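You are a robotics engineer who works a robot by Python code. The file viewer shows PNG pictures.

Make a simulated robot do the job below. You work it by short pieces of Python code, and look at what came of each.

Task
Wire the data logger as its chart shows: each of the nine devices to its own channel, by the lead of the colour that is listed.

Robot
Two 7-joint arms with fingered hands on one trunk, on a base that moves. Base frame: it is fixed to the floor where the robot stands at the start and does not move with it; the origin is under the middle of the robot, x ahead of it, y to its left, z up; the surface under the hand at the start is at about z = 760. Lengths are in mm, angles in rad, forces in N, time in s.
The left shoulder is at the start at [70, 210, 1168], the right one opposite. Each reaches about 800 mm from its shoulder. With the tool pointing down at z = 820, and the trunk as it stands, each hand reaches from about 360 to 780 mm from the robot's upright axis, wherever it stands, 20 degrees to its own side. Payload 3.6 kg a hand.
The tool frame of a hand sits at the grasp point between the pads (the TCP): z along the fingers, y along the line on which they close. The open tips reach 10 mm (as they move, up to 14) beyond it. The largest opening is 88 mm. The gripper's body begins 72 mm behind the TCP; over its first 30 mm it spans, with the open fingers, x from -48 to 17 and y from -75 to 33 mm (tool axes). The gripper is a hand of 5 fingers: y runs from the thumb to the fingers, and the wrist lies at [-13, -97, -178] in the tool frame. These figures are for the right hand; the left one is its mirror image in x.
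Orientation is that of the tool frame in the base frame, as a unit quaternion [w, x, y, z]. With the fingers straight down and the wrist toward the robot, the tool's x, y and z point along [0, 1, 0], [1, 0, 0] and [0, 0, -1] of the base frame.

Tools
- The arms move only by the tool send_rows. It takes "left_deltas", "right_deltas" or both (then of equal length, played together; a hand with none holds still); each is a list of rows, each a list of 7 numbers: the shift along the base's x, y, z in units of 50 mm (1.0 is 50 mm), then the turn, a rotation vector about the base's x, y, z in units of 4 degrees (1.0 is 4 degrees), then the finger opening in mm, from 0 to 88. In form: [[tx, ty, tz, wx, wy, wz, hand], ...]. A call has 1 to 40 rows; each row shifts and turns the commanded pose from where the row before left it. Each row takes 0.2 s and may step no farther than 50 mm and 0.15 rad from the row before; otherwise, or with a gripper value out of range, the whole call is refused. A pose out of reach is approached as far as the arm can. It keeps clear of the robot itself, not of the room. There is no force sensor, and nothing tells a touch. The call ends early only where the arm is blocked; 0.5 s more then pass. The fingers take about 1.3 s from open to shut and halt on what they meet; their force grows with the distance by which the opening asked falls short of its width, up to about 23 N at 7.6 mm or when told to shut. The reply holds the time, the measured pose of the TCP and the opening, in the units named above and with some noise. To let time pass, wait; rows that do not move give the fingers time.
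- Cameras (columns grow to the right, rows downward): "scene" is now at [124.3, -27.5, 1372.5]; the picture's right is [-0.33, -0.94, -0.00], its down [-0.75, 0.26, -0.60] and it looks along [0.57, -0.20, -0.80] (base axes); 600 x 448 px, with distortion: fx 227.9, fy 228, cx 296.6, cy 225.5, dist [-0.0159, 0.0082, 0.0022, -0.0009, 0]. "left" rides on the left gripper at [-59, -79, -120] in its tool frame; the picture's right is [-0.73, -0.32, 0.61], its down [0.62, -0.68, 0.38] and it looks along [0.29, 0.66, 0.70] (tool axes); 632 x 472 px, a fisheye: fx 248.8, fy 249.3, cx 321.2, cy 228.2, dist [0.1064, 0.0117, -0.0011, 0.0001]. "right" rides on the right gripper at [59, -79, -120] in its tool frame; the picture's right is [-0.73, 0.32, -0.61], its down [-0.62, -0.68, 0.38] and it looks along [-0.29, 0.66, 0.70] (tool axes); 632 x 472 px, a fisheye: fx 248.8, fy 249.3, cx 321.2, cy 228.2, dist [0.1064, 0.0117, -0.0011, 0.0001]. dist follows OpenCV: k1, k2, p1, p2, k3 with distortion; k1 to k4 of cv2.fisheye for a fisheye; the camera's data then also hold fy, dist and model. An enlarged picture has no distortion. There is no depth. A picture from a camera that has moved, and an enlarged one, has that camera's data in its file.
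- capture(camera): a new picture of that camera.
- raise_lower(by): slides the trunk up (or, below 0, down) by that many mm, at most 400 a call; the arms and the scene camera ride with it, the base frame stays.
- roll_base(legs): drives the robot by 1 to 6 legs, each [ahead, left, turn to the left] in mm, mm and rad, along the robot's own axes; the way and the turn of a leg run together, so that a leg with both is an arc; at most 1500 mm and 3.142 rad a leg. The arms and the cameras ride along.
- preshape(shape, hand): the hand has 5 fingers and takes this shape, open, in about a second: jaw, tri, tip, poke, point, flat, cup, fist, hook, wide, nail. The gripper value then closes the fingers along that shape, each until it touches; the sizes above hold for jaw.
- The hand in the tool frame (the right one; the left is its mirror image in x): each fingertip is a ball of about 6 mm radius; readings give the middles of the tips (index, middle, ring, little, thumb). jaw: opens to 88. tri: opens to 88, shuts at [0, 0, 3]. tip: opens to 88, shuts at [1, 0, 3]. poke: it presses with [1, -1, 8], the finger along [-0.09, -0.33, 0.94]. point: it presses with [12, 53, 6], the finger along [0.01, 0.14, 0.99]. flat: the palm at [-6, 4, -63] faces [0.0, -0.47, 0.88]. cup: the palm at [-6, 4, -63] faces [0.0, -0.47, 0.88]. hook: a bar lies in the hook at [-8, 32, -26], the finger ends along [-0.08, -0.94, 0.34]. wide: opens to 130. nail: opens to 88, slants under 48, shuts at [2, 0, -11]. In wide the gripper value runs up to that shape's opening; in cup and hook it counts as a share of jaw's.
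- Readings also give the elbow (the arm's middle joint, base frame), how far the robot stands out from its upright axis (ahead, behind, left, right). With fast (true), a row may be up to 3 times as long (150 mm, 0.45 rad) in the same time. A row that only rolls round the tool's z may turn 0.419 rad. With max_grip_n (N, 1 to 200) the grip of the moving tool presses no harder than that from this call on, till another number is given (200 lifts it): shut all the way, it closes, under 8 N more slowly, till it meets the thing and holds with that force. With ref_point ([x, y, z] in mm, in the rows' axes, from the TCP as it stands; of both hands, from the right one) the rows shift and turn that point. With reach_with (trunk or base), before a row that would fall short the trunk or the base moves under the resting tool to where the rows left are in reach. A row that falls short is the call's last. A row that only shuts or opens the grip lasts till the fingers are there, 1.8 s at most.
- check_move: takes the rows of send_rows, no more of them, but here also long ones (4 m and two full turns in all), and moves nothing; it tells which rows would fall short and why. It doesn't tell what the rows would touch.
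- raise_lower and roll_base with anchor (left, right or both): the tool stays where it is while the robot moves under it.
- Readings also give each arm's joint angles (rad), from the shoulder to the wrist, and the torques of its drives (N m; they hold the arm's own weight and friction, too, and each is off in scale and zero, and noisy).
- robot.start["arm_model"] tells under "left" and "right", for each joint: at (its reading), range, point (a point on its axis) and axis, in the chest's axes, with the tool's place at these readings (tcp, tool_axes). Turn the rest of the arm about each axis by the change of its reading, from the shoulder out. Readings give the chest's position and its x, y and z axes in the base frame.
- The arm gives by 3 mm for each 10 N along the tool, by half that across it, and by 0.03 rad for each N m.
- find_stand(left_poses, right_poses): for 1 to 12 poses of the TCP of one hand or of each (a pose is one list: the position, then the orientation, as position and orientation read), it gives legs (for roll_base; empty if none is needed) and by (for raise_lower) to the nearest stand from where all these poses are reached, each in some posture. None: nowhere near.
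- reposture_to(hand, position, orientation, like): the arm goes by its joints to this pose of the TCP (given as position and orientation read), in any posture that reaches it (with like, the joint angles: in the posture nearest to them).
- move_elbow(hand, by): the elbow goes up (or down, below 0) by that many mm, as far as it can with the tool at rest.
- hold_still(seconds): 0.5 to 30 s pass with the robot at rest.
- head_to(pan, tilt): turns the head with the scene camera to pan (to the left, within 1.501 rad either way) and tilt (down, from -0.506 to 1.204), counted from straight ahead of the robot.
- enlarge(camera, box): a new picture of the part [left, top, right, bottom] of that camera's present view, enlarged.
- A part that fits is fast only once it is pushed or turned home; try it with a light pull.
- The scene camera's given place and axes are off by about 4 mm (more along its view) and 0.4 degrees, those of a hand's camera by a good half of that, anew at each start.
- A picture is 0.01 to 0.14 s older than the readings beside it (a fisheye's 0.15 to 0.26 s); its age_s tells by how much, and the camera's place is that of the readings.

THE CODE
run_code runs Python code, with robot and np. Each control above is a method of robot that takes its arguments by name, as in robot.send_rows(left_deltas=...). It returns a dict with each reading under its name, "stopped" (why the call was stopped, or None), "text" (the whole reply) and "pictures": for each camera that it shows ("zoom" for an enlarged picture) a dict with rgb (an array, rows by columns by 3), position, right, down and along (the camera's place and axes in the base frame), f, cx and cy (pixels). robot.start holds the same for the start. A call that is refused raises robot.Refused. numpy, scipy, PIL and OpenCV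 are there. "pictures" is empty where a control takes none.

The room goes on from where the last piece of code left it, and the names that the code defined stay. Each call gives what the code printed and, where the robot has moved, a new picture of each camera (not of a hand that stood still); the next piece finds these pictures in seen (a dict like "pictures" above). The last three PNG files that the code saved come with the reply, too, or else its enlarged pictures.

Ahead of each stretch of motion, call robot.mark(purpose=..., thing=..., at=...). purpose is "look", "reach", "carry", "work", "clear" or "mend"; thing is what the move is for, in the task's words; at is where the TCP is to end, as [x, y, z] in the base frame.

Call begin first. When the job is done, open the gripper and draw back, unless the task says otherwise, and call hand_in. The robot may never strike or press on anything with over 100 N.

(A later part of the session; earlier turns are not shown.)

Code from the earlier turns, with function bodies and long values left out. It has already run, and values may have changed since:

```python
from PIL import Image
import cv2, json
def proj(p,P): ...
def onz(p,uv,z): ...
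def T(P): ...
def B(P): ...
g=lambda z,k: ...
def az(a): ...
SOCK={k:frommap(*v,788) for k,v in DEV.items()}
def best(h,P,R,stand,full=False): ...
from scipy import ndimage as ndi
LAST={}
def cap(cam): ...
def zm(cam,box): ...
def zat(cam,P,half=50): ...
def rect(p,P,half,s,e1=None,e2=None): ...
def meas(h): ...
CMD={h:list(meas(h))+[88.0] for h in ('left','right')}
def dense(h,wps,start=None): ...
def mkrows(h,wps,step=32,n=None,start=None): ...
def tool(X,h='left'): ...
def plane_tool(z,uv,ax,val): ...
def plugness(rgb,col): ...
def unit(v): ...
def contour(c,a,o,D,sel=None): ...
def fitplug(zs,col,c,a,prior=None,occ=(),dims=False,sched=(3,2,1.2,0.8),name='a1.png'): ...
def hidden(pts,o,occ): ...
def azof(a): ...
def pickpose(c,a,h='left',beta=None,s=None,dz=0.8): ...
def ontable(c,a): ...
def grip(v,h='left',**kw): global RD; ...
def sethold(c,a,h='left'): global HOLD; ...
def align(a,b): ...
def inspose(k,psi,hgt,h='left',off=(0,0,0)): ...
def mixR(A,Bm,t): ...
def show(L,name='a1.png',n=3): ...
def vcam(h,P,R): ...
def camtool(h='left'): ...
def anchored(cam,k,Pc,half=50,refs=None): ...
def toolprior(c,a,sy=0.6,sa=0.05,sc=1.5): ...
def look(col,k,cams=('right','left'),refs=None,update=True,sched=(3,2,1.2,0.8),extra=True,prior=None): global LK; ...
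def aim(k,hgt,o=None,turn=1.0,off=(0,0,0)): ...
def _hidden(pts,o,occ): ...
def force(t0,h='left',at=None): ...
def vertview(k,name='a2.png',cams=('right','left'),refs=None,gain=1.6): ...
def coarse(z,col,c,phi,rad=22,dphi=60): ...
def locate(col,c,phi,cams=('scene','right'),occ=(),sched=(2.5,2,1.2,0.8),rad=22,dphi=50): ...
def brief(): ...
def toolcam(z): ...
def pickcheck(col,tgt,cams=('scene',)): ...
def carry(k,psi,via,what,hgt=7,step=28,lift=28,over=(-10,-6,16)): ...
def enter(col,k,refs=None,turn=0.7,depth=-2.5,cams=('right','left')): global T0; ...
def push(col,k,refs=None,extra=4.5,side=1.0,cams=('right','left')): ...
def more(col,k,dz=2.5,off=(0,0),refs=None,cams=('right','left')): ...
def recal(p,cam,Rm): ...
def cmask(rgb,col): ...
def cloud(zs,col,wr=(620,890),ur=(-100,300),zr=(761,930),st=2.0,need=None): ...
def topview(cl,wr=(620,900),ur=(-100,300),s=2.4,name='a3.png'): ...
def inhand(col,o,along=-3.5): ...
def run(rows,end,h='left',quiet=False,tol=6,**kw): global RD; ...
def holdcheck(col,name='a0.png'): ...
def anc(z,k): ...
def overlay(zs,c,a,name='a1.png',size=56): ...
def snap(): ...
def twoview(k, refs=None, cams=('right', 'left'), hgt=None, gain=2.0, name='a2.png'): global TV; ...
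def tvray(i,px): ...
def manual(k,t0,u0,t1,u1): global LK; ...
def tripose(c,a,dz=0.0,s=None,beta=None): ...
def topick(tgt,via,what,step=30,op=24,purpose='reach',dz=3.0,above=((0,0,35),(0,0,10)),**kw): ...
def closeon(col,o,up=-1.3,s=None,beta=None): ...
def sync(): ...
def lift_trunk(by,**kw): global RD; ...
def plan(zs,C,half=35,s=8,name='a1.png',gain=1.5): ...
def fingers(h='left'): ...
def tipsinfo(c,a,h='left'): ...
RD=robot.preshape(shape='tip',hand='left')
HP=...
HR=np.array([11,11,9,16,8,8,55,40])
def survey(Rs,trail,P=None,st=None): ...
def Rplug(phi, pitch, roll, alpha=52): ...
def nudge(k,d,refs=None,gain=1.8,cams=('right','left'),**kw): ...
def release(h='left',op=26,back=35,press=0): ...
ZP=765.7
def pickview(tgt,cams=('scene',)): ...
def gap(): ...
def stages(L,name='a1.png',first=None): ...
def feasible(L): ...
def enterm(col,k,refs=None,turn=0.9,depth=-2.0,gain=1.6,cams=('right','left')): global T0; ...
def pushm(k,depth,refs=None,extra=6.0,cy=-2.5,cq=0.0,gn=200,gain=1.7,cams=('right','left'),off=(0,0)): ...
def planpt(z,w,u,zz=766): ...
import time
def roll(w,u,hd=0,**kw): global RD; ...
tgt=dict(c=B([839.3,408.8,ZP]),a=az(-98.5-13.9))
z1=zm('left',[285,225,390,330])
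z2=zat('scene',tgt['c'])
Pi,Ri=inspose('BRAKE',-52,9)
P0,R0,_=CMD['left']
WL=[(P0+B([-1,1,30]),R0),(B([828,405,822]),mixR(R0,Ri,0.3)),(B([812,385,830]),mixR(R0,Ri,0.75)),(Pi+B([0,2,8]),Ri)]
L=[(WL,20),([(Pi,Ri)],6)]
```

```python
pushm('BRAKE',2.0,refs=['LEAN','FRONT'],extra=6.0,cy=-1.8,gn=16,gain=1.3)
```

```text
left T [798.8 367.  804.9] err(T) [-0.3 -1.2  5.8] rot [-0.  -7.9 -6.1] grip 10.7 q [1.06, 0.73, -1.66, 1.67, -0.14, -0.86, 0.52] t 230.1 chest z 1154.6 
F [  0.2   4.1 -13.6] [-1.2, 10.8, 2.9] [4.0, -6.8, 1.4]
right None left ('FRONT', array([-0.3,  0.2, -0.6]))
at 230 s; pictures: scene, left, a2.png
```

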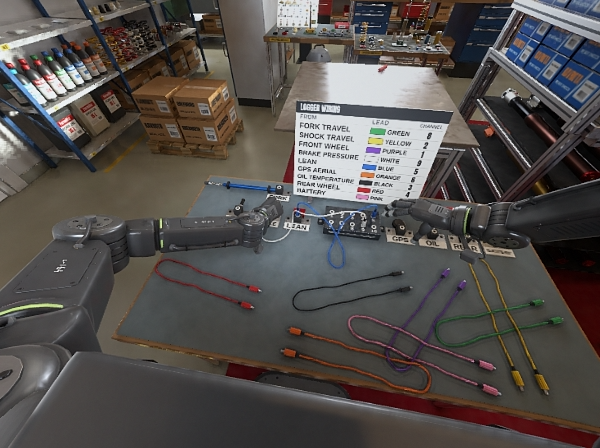

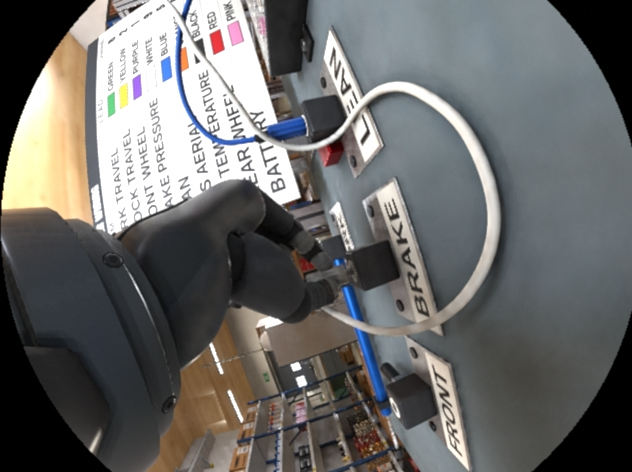

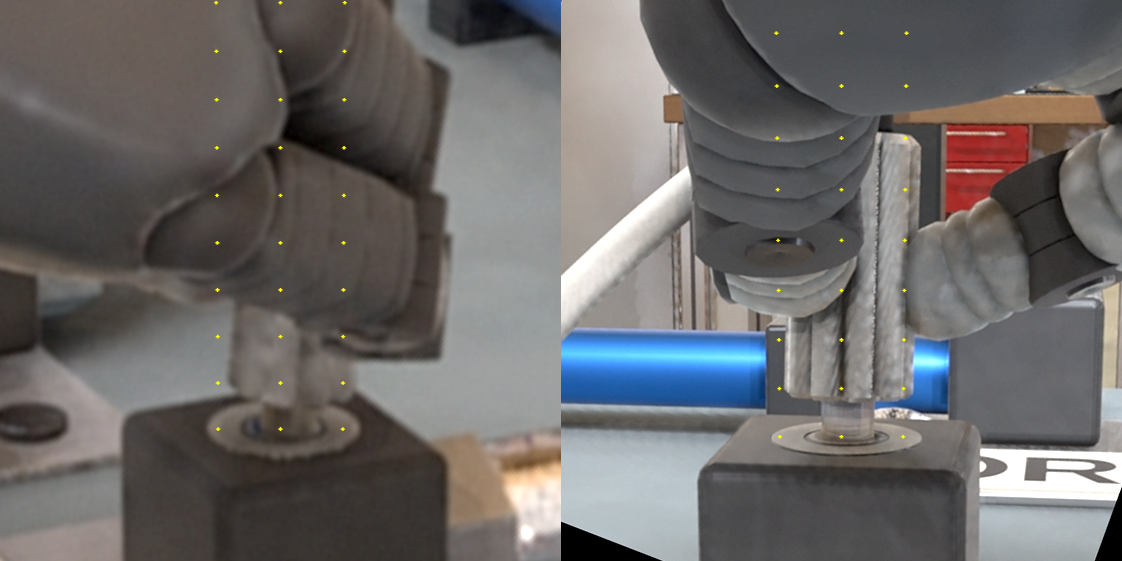

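```python
nudge('BRAKE',[-2.5,1.8,-1.0],refs=['FRONT','LEAN'],gain=1.3,max_grip_n=16)
```

```text
left T [798.1 369.4 801.6] err(T) [ 1.5 -0.7  3.5] rot [ 0.3 -5.1 -8.1] grip 10.8 q [1.06, 0.74, -1.66, 1.67, -0.15, -0.86, 0.52] t 230.8 chest z 1155.0 
F [-3.2  6.3 -8.2] [-1.2, 10.8, 2.9] [2.5, -7.1, 0.9]
right None left None
at 231 s; pictures: scene, left, a2.png
```

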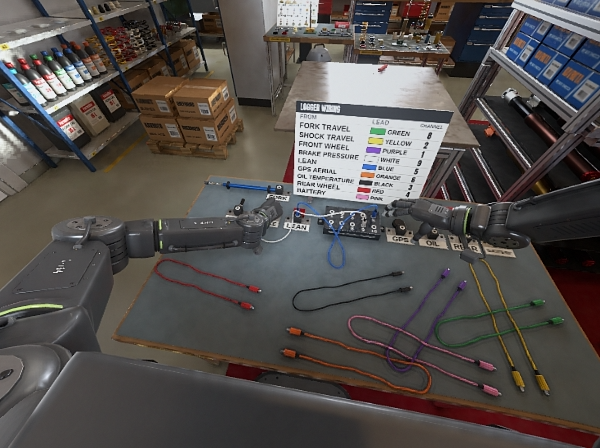

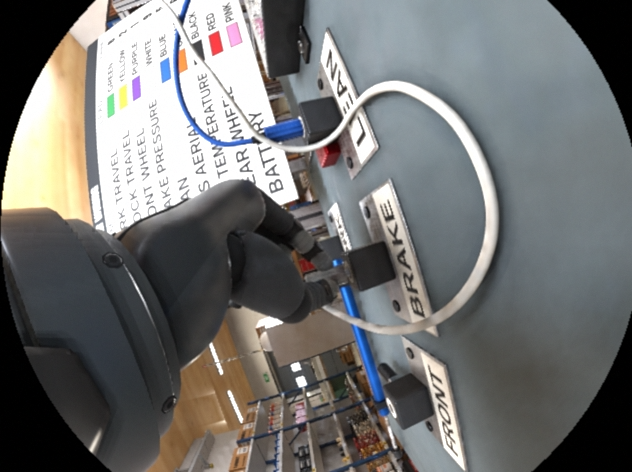

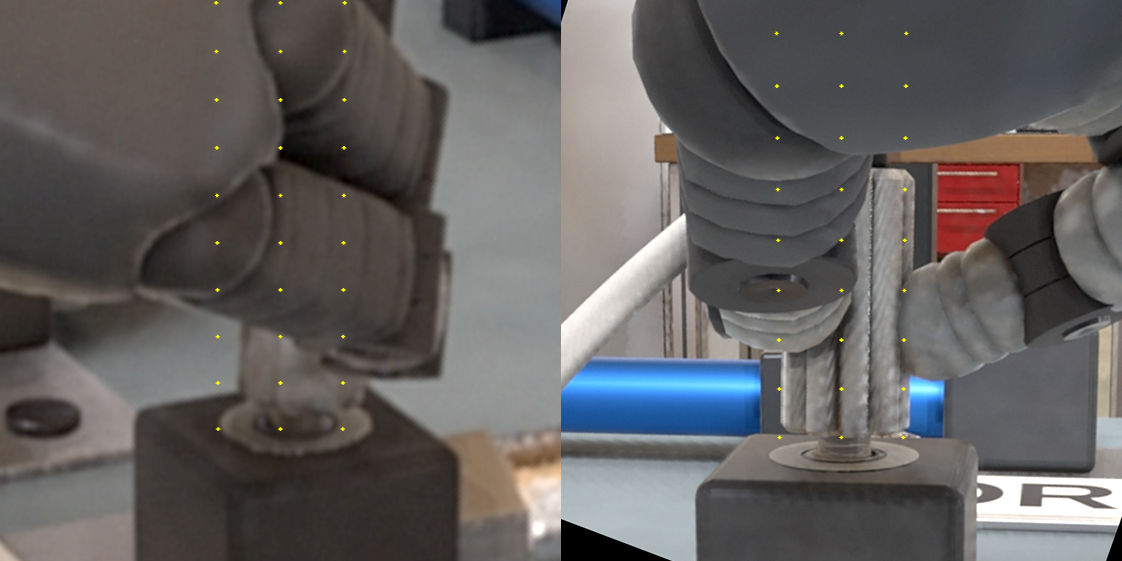

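```python
nudge('BRAKE',[-0.3,0.5,-4.5],refs=['FRONT','LEAN'],gain=1.3,max_grip_n=16)
```

```text
left T [796.9 368.1 799.5] err(T) [ 0.5 -2.5  5.9] rot [ -1.4 -10.   -7.2] grip 10.6 q [1.05, 0.74, -1.66, 1.67, -0.16, -0.86, 0.52] t 231.5 chest z 1155.1 
F [ -0.5   6.9 -13.9] [-1.2, 10.8, 2.9] [4.5, -6.7, 1.7]
right None left ('FRONT', array([ 0.5, -0.5,  0.7]))
at 232 s; pictures: scene, a2.png
```

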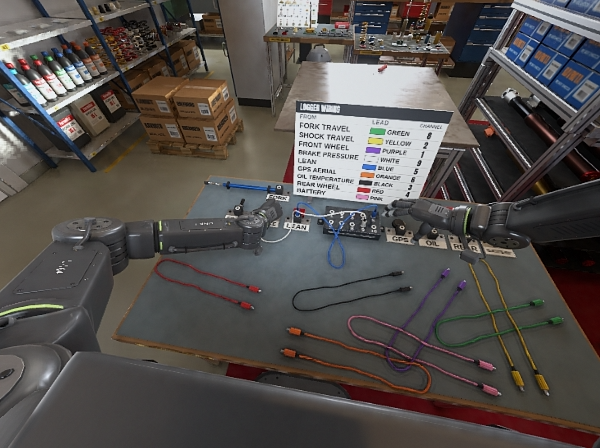

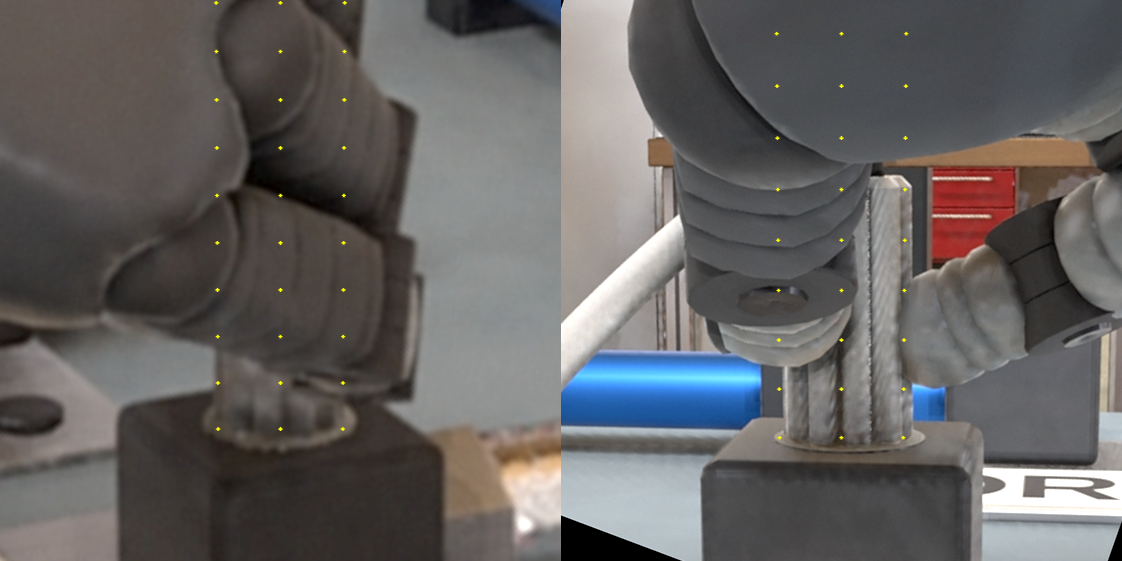

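```python
print(np.c_[HP,HR].round().tolist())
o1=locate('red',B([539,346,0]),-101-13.9,cams=('scene','right')); 
cap('scene');cap('right');cap('left')
C=B([800,90,820])
zs=[zat('scene',C,50),zat('right',C,90),zat('left',C,80)]
show([g(z,1.4) for z in zs if z is not None],'a2.png')
```

```text
[[-59, -79, -120, 11], [-66, -95, -137, 11], [0, -30, -12, 9], [0, -38, -50, 16], [-10, 35, -27, 8], [23, 22, -26, 8], [13, -97, -178, 55], [13, -65, -135, 40]]
red [538.7 346.5 765.8] phi(table) -101.2 64 1.0
at 232 s; pictures: a1.png, a2.png
```

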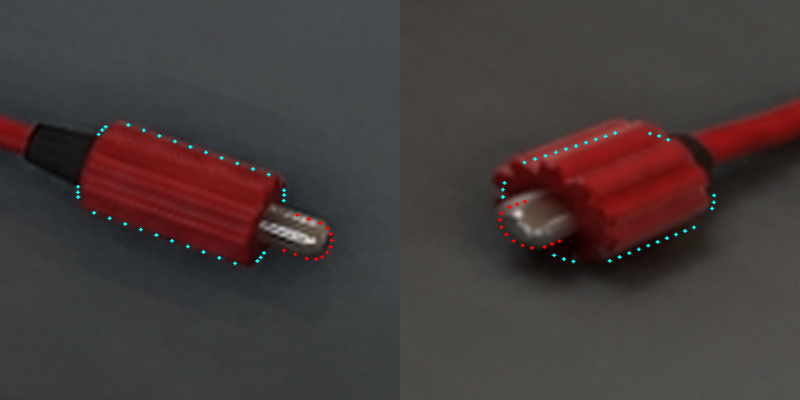

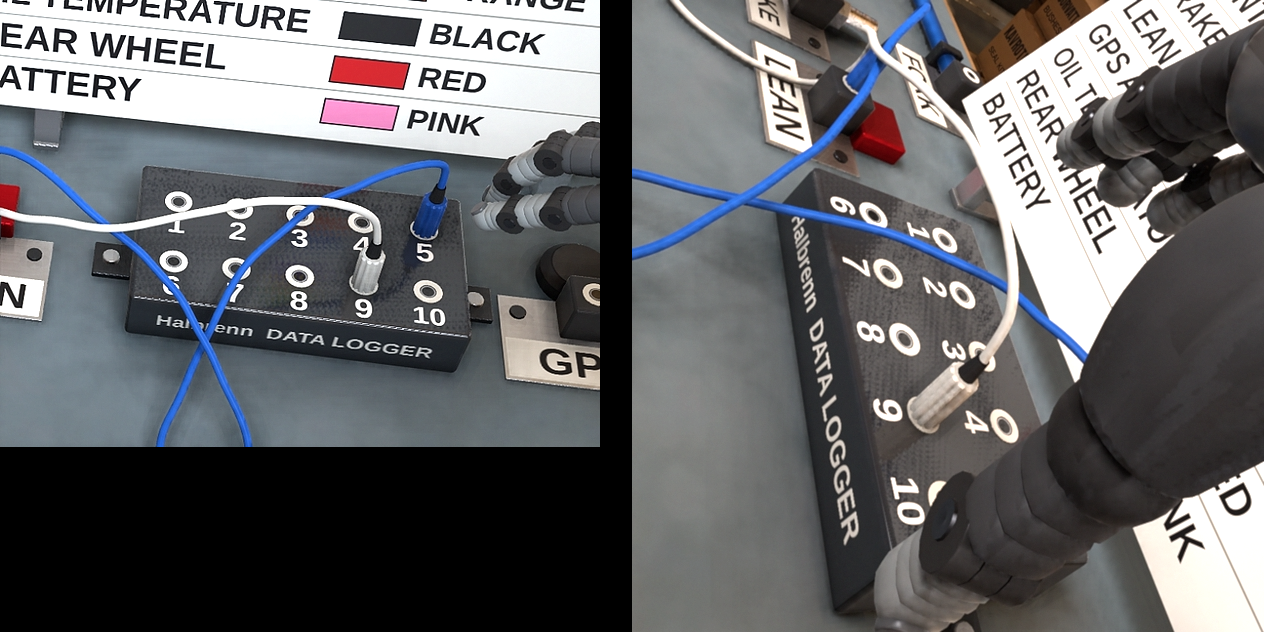

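```python
def trace(z0,pts,z1,col,zr=(762,930)):
    m=cmask(z1['rgb'],col); dt=ndi.distance_transform_edt(m); out=[]
    for uv in pts:
        zz=np.arange(*zr,0.5); X=np.array([onz(z0,uv,h) for h in zz]); q=proj(z1,X); h_,w_=m.shape
        ok=(q[:,0]>0)&(q[:,0]<w_-1)&(q[:,1]>0)&(q[:,1]<h_-1); v=np.zeros(len(zz)); v[ok]=dt[q[ok,1].astype(int),q[ok,0].astype(int)]
        lab,n=ndi.label(v>1); print(uv,[T(X[int(np.mean(np.where(lab==i)[0]))]).round().tolist() for i in range(1,n+1)])
trace(zs[0],[(340,190),(300,213),(270,238),(245,265),(225,295),(208,335),(180,400),(30,160),(80,200),(130,243),(170,287),(230,390)],zs[1],'blue')
print()
trace(zs[0],[(378,235),(372,214),(345,202),(300,202),(240,210),(180,222),(100,229),(30,220)],zs[1],'white',zr=(805,900))
```

```text
(340, 190) [[808.0, 73.0, 842.0]]
(300, 213) [[797.0, 92.0, 834.0]]
(270, 238) [[785.0, 106.0, 825.0], [714.0, 118.0, 906.0], [711.0, 119.0, 909.0]]
(245, 265) [[771.0, 117.0, 817.0], [719.0, 125.0, 878.0]]
(225, 295) [[757.0, 126.0, 808.0], [727.0, 130.0, 845.0]]
(208, 335) [[736.0, 132.0, 800.0], [724.0, 134.0, 814.0]]
(180, 400) [[715.0, 142.0, 766.0], [703.0, 143.0, 785.0]]
(30, 160) [[788.0, 234.0, 860.0]]
(80, 200) [[768.0, 206.0, 856.0]]
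(130, 243) [[820.0, 177.0, 766.0], [752.0, 178.0, 846.0]]
(170, 287) [[776.0, 153.0, 785.0], [743.0, 156.0, 826.0]]
(230, 390) [[705.0, 119.0, 796.0], [699.0, 121.0, 806.0]]

(378, 235) [[812.0, 45.0, 806.0], [793.0, 51.0, 828.0], [787.0, 52.0, 834.0], [731.0, 68.0, 897.0]]
(372, 214) [[766.0, 64.0, 872.0]]
(345, 202) [[780.0, 75.0, 864.0], [753.0, 82.0, 892.0], [749.0, 83.0, 897.0]]
(300, 202) [[831.0, 87.0, 805.0], [760.0, 101.0, 882.0], [745.0, 104.0, 898.0]]
(240, 210) [[808.0, 121.0, 818.0], [757.0, 128.0, 874.0]]
(180, 222) [[755.0, 156.0, 862.0], [750.0, 156.0, 868.0], [745.0, 156.0, 874.0]]
(100, 229) [[753.0, 194.0, 854.0]]
(30, 220) [[765.0, 231.0, 840.0]]
at 232 s; pictures: none, as the robot has not moved
```

```python
HOLD0=(np.array([-1,0.7,7.3]),unit(np.array([-0.77,-0.03,0.63]))); HOLD=HOLD0
def pk(w,u,ph,beta=40): return tripose(B([w,u,ZP]),az(ph-13.9),beta=beta)
items=[('red2',pk(492,355,-101)),('c4',inspose(4,-90,5)),('c3',inspose(3,-90,5)),('c1',inspose(1,-90,5)),('c10',inspose(10,-90,5)),('GPS',inspose('GPS',-90,5)),('OIL',inspose('OIL',-90,5)),('REAR',inspose('REAR',-90,5)),('BAT',inspose('BATTERY',-90,5)),('SHO',inspose('SHOCK',-90,5)),('blk',pk(647,-47,-72)),('pink',pk(445,-222,-102)),('pur',pk(669,-188,-39)),('grn',pk(619,-409,-68)),('yel',pk(430,-283,181)),('ora',pk(449,217,86))]
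print('          ',' '.join('%5s'%n for n,_ in items))
for u0 in (60,-40,-120,-200,-280,-360):
  for cz in (1155,1220):
    print('%5d %4d'%(u0,cz),' '.join('%5.2f'%max(best('left',P,R,(185,u0,0,cz))[0],-1) for _,(P,R) in items))
```

```text
red2    c4    c3    c1   c10   GPS   OIL  REAR   BAT   SHO   blk  pink   pur   grn   yel   ora
   60 1155  0.47  0.82  0.90  1.06  0.81  0.49  0.10 -1.00 -1.00 -1.00  0.28  0.11 -0.15 -1.00 -1.00  0.07
   60 1220  0.76  0.73  0.82  0.94  0.74  0.41 -1.00 -1.00 -1.00 -1.00  0.51  0.16 -1.00 -1.00 -1.00  0.06
  -40 1155  0.77  1.05  1.08  1.09  0.88  0.79  0.49  0.10 -1.00 -1.00  0.40  0.11  0.01 -1.00  0.23  0.02
  -40 1220  0.74  0.94  0.94  0.90  0.99  0.72  0.41 -1.00 -1.00 -1.00  0.61  0.48  0.04 -1.00  0.14  0.03
 -120 1155  0.49  1.10  1.08  0.97  0.87  0.99  0.74  0.43 -0.03 -1.00  0.50  0.11  0.06  0.04  0.51 -0.02
 -120 1220  0.44  0.92  0.89  0.77  1.05  0.92  0.66  0.33 -1.00 -1.00  0.71  0.50  0.07 -0.08  0.45  0.03
 -200 1155  0.13  1.01  0.95  0.75  0.93  0.96  0.95  0.68  0.35  0.27  0.49  0.11  0.02  0.14  0.69 -0.00
 -200 1220 -1.00  0.81  0.74  0.50  1.10  1.07  0.87  0.60  0.25 -1.00  0.70  0.44  0.26  0.26  0.66  0.03
 -280 1155 -1.00  0.83  0.71  0.34  1.04  1.01  0.96  0.90  0.62  0.39  0.56  0.16  0.05  0.15  0.66  0.15
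 -280 1220 -1.00  0.59  0.44 -1.00  0.96  1.01  1.05  0.82  0.54 -1.00  0.77  0.39  0.36  0.35  0.67  0.18
 -360 1155 -1.00  0.49  0.22 -1.00  0.83  1.03  0.99  0.97  0.84  0.34  0.69  0.19  0.21  0.21  0.59  0.32
 -360 1220 -1.00 -0.03 -1.00 -1.00  0.71  0.88  1.03  1.01  0.77 -1.00  0.90  0.42  0.46  0.46  0.59  0.34
at 232 s; pictures: none, as the robot has not moved
```

```python
tgt=o1
Pb,Rb=release(press=0)
Pp,Rp=tripose(tgt['c'],tgt['a'],dz=3)
via=[(Pb,Rb,26),(B([715,335,865]),mixR(Rb,Rp,0.3),24),(B([600,345,855]),mixR(Rb,Rp,0.8),24)]
topick(tgt,via,'red lead, first plug',step=34)
o=pickcheck('red',tgt)
cap('scene'); z=zat('scene',B([805,330,800]),50); cap('right'); z2=zat('right',SOCK['BRAKE']+[0,0,15],30); show([g(z,1.4),g(z2,1.4)],'a2.png')
```

```text
left T [540.  353.8 771.5] err(T) [1.1 3.7 0.7] rot [-1.3  2.3 -3.4] grip 24.0 q [0.52, 1.31, -1.37, 2.11, 0.48, -0.14, 1.36] t 238.1 chest z 1153.7 
[538.7 346.3 766.6] phi -101.7 58 1.0
index along -6.0 across 18.9 up 2.0; thumb along -5.2 across -18.9 up 2.4
at 238 s; pictures: scene, left, a1.png, a2.png
```

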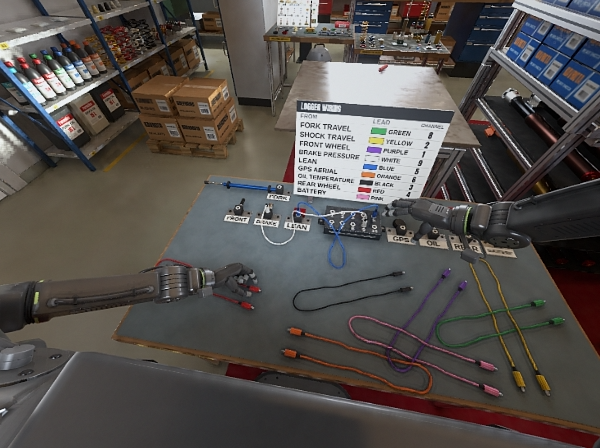

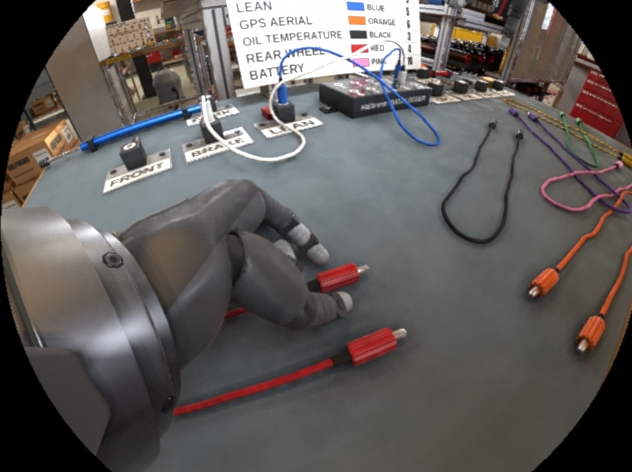

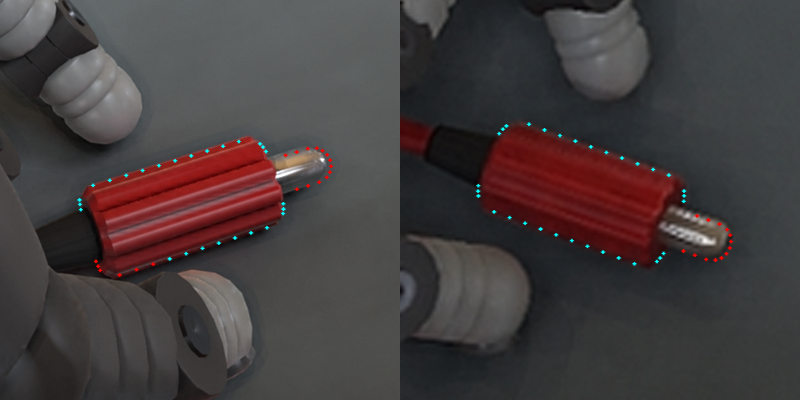

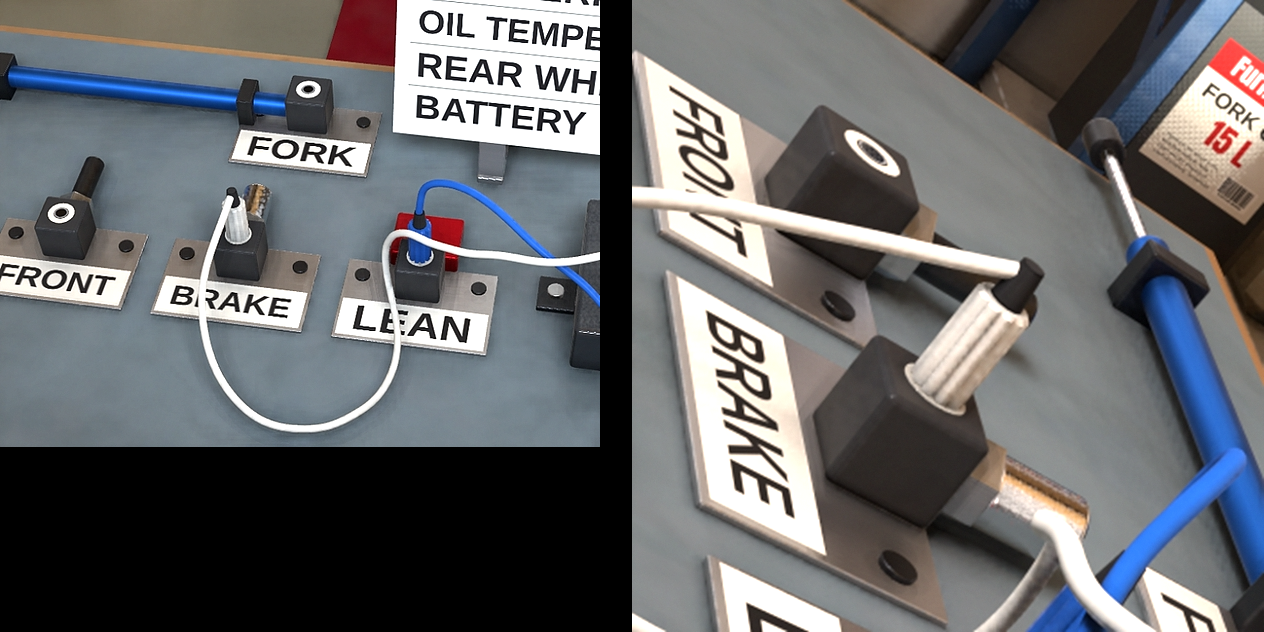

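```python
closeon('red',o,up=-2.0,s=-3.5); print(gap()); s0=snap()
assert gap()>15
HOLD=HOLD0; Pi,Ri=inspose(4,-90,9)
robot.mark(purpose='carry',thing='red plug to channel 4',at=[float(x) for x in Pi])
P0,R0,_=CMD['left']; rows,e=mkrows('left',[(P0+B([0,-3,22]),R0),(P0+B([20,-15,55]),R0)],16); run(rows,e); print(gap()); s1=snap()
assert gap()>15
roll(185,-130); CMD['left'][2]=0.
s2=snap(); print(gap()); show([s0,s1,s2],'a1.png')
```

```text
left T [538.8 349.  768.4] err(T) [0.7 1.1 2.6] rot [-7.6  0.5  2.3] grip 13.8 q [0.5, 1.29, -1.36, 2.1, 0.47, -0.14, 1.37] t 240.1 chest z 1153.8 
F [-1.6  2.4 -5.8] [[-1.4, 8.8, 2.2], [7.2, -2.4, -49.4], [-1.0, -9.9, 0.8]]
18.700000000000003
left T [559.1 336.1 820.7] err(T) [ 1.   3.2 -0.1] rot [-1.3  0.   5.1] grip 6.7 q [0.75, 1.32, -1.47, 2.21, 0.65, -0.26, 1.32] t 242.0 chest z 1156.7 
20.200000000000003
stopped None base [ 182.3 -133.     0. ] hd -0.1 chest z 1157.7
left T [558.1  16.5 819.9] err(T) [0. 0. 0.] rot [0. 0. 0.] grip 6.3 q [0.75, 1.32, -1.47, 2.21, 0.64, -0.25, 1.32] t 244.7 chest z 1157.7 
18.799999999999997
at 245 s; pictures: scene, right, left, a1.png
```

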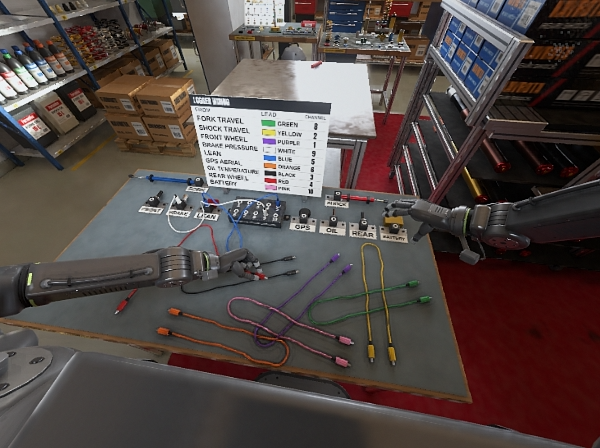

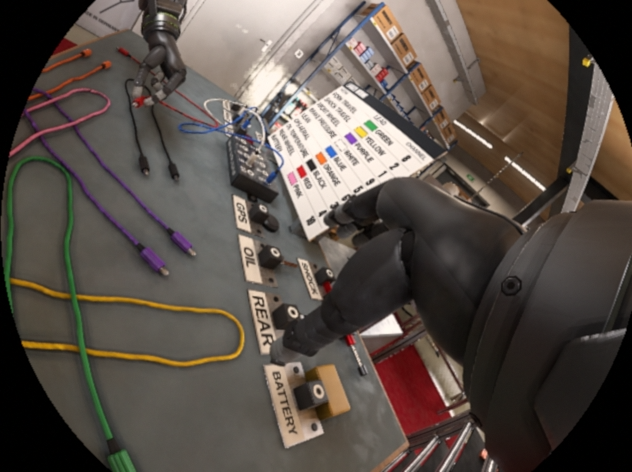

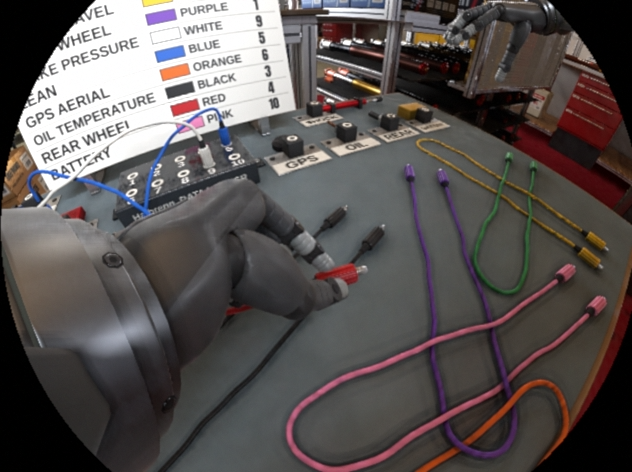

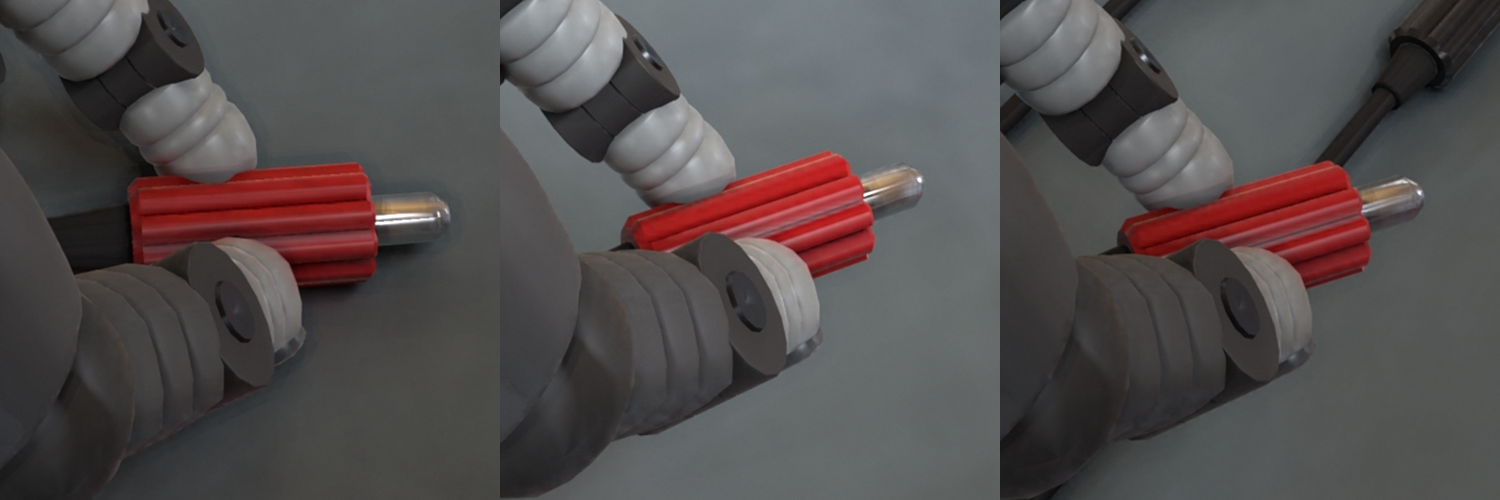

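```python
def holdfit(col,cams=('left','right','scene')):
    P,R=meas('left'); c=P+R@HOLD[0]; a=R@HOLD[1]; zs=[]
    for cam in cams:
        cap(cam); z=zat(cam,c,55 if cam=='left' else 50); zs.append(toolcam(z) if cam=='left' else z)
    o=fitplug(zs,col,c,a,occ=fingers(),prior=lambda c,a:toolprior(c,a,sa=0.15,sc=2.5)); sethold(o['c'],o['a']); print(o['n'],o['inl']); return o
def bird(C,half=300,s=1.6,z=ZP,cam='scene',name='a2.png',box=None):
    p=cap(cam); uv=proj(p,B([[C[0]+i*half,C[1]+j*half,z] for i in (-1,1) for j in (-1,1)])); lo=np.clip(uv.min(0),0,None); hi=np.minimum(uv.max(0),[599,447])
    zz=zm(cam,[float(lo[0]),float(lo[1]),float(hi[0]),float(hi[1])]); Cb=B([C[0],C[1],z])
    im=np.clip(rect(zz,Cb,half,s)*1.4,0,255).astype(np.uint8)
    for w in np.arange(np.ceil((C[0]-half)/50)*50,C[0]+half,50):
        cv2.putText(im,'%d'%w,(0,int((C[0]+half-w)*s)+4),0,0.4,(255,255,0))
        for u in np.arange(np.ceil((C[1]-half)/50)*50,C[1]+half,50): cv2.circle(im,(int((C[1]+half-u)*s),int((C[0]+half-w)*s)),1,(255,255,0),-1)
    for u in np.arange(np.ceil((C[1]-half)/50)*50,C[1]+half,50): cv2.putText(im,'%d'%u,(int((C[1]+half-u)*s)-8,10),0,0.4,(255,255,0))
    Image.fromarray(im).save(name)
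holdfit('red',('left','right'))
bird((630,170),half=270,s=1.6)
cap('right'); z=zat('right',B([650,150,800]),90); Image.fromarray(g(z,1.4)).save('a3.png')
```

```text
hold c [-1.9  0.7  8.4] a [-74.9   3.7  66.2] alpha 48.5
39 0.95
at 245 s; pictures: a1.png, a2.png, a3.png
```

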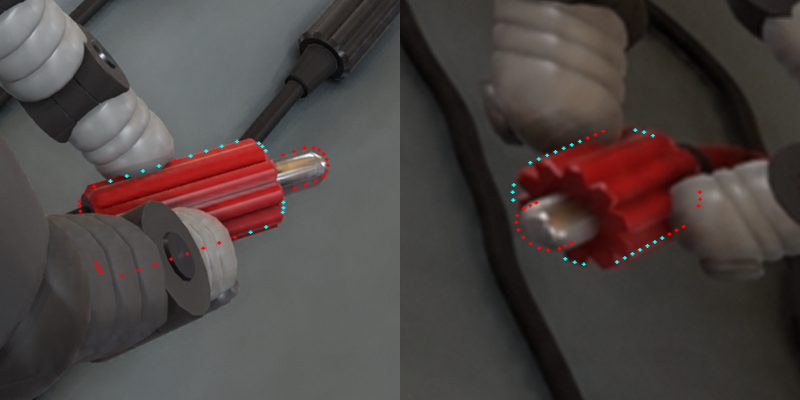

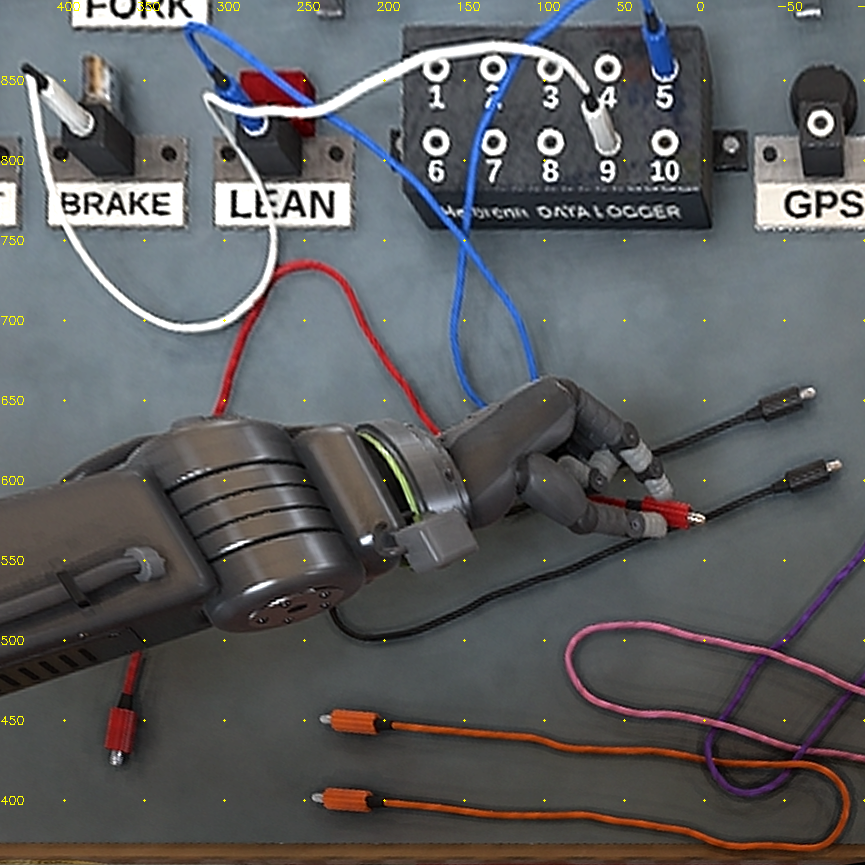

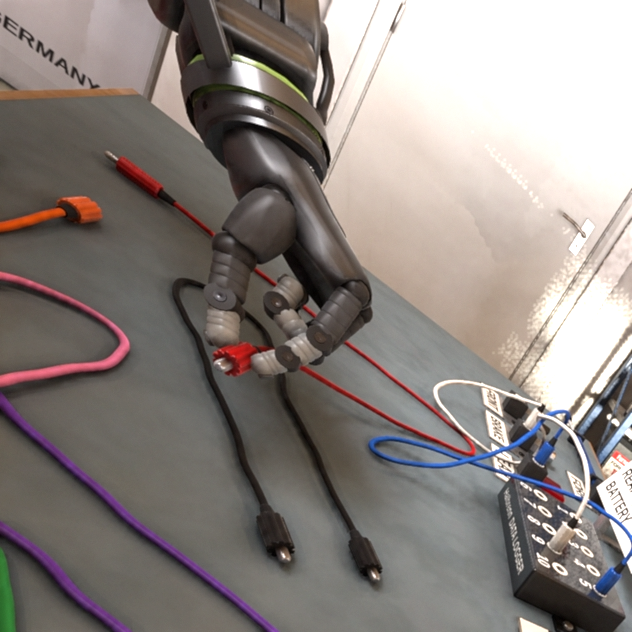

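```python
Pi,Ri=inspose(4,-86,9); P0,R0,_=CMD['left']; print(T(Pi))
survey([mixR(R0,Ri,t) for t in (0,0.25,0.5,0.75,1)],100)
WL=[(B([630,18,868]),mixR(R0,Ri,0.12)),(B([725,22,912]),mixR(R0,Ri,0.5)),(B([800,35,915]),mixR(R0,Ri,0.9)),(Pi+B([3,-2,55]),Ri)]
L=[(WL,24),([(Pi+B([1,-2,10]),Ri),(Pi+B([0,-2.5,0]),Ri)],12)]
assert feasible(L)
stages(L,name='a3.png')
time.sleep(0.3); twoview(4,refs=[10,8,3,'GPS'],gain=1.5)
```

```text
[826.7  51.3 832.5]
pitch  -2 bend  23 out    7 side  -22 low   -3(5)
pitch  18 bend  44 out   17 side  -41 low   -4(2)
pitch  41 bend  65 out   21 side  -62 low   -5(2)
pitch  64 bend  85 out   13 side  -84 low   -4(2)
pitch  86 bend 101 out   -9 side -101 low    0(2)
left T [829.1  49.1 888.4] err(T) [-0.6 -0.1  0.9] rot [-1.2 -0.9  0. ] grip 7.7 q [1.47, 0.86, -1.88, 1.57, 1.38, -0.2, -0.98] t 251.4 chest z 1160.4 
[-1.0, 9.1, 2.6] [-2.9, -9.6, 1.9]
left T [824.3  49.6 832.3] err(T) [-2.3  0.8 -0.2] rot [-1.2 -0.9  0. ] grip 7.8 q [1.35, 0.81, -1.88, 1.47, 1.35, -0.1, -1.0] t 253.3 chest z 1160.4 
[-3.1, 8.0, 3.6] [0.0, -9.9, 2.0]
right (4, array([-0.8,  0.3, -0.3])) left (4, array([-0.2,  0.6, -0.9]))
at 256 s; pictures: scene, left, a3.png, a2.png
```

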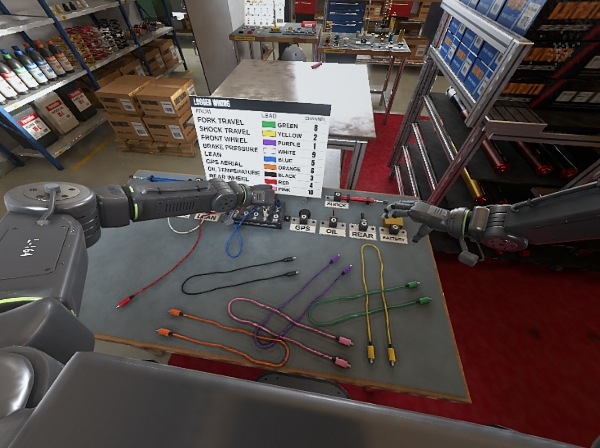

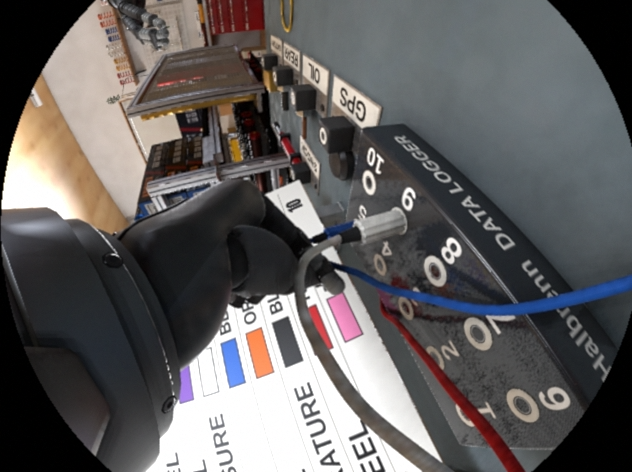

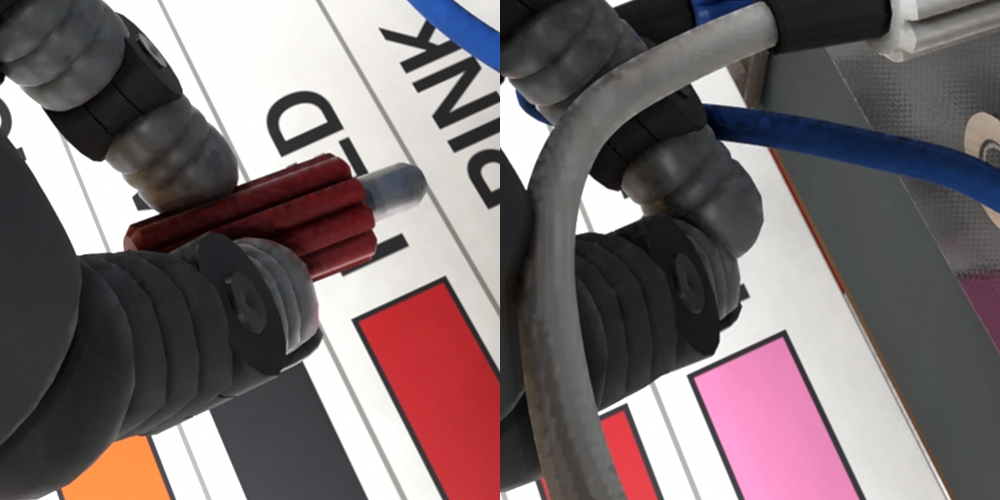

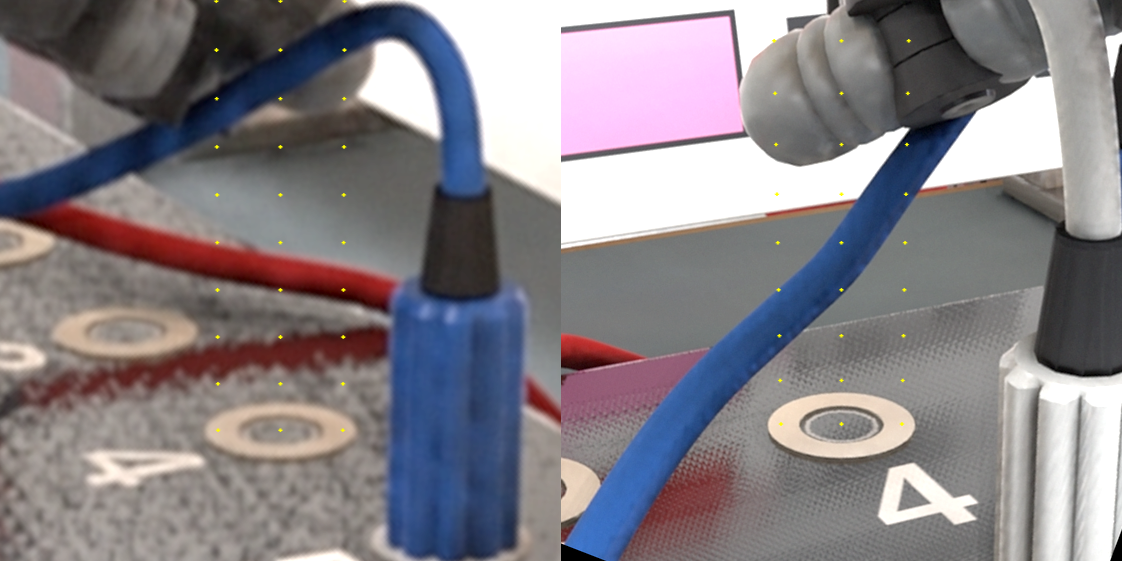

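```python
cap('scene');cap('right');cap('left')
C=B([850,40,790])
zs=[zat('scene',C,50),zat('right',C,50),zat('left',B([820,100,800]),170)]
show([g(z,1.5) for z in zs if z is not None],'a2.png')
bird((630,170),half=270,s=1.6,name='a1.png')
```

```text
at 261 s; pictures: a2.png, a1.png
```

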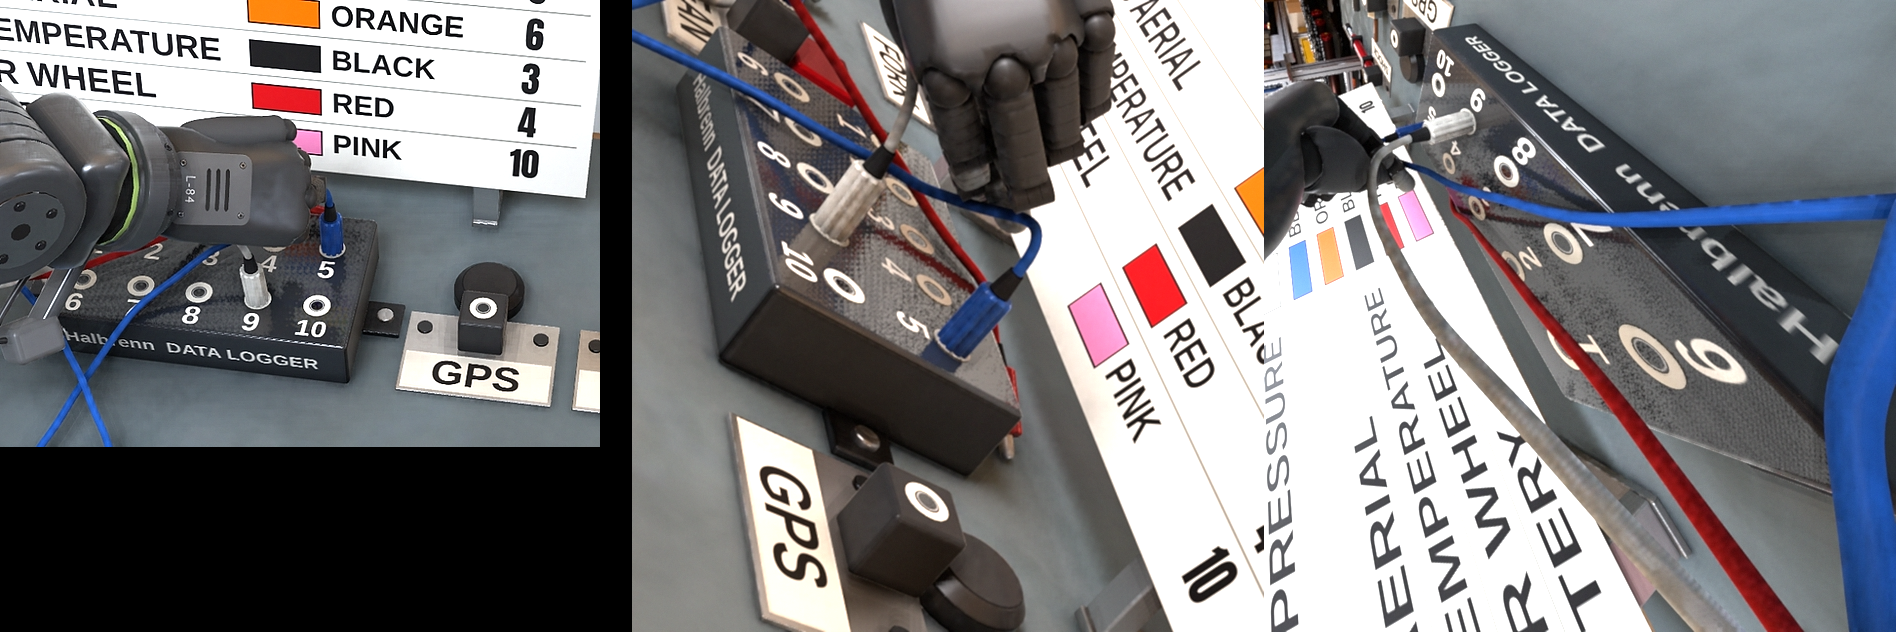

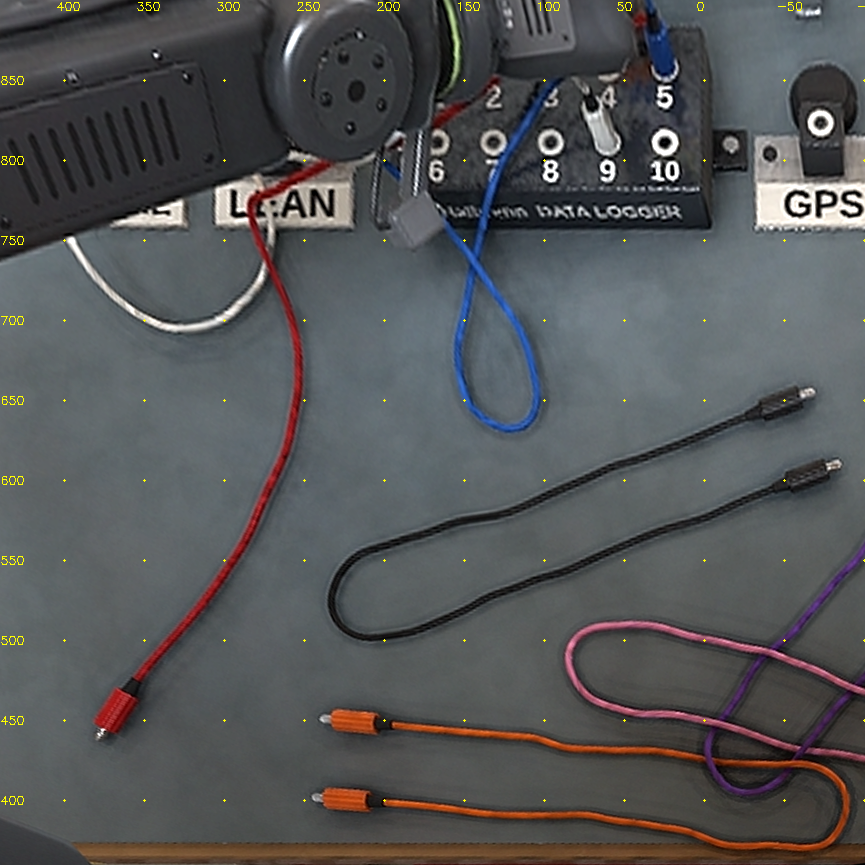

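```python
cap('scene');cap('right');cap('left')
zR=zat('right',B([790,170,820]),60); zL=LAST['left']; zS=zat('scene',B([770,190,820]),60)
zL2=zat('left',B([800,160,825]),130)
show([g(zR,1.5),g(zL2,1.7),g(zS,1.5)],'a2.png')
X=cloud([zR,zL2],'red',wr=(700,880),ur=(30,300),zr=(770,900),st=2)
topview({'red':X},wr=(680,900),ur=(-20,320),name='a3.png')
```

```text
at 265 s; pictures: a2.png, a3.png
```

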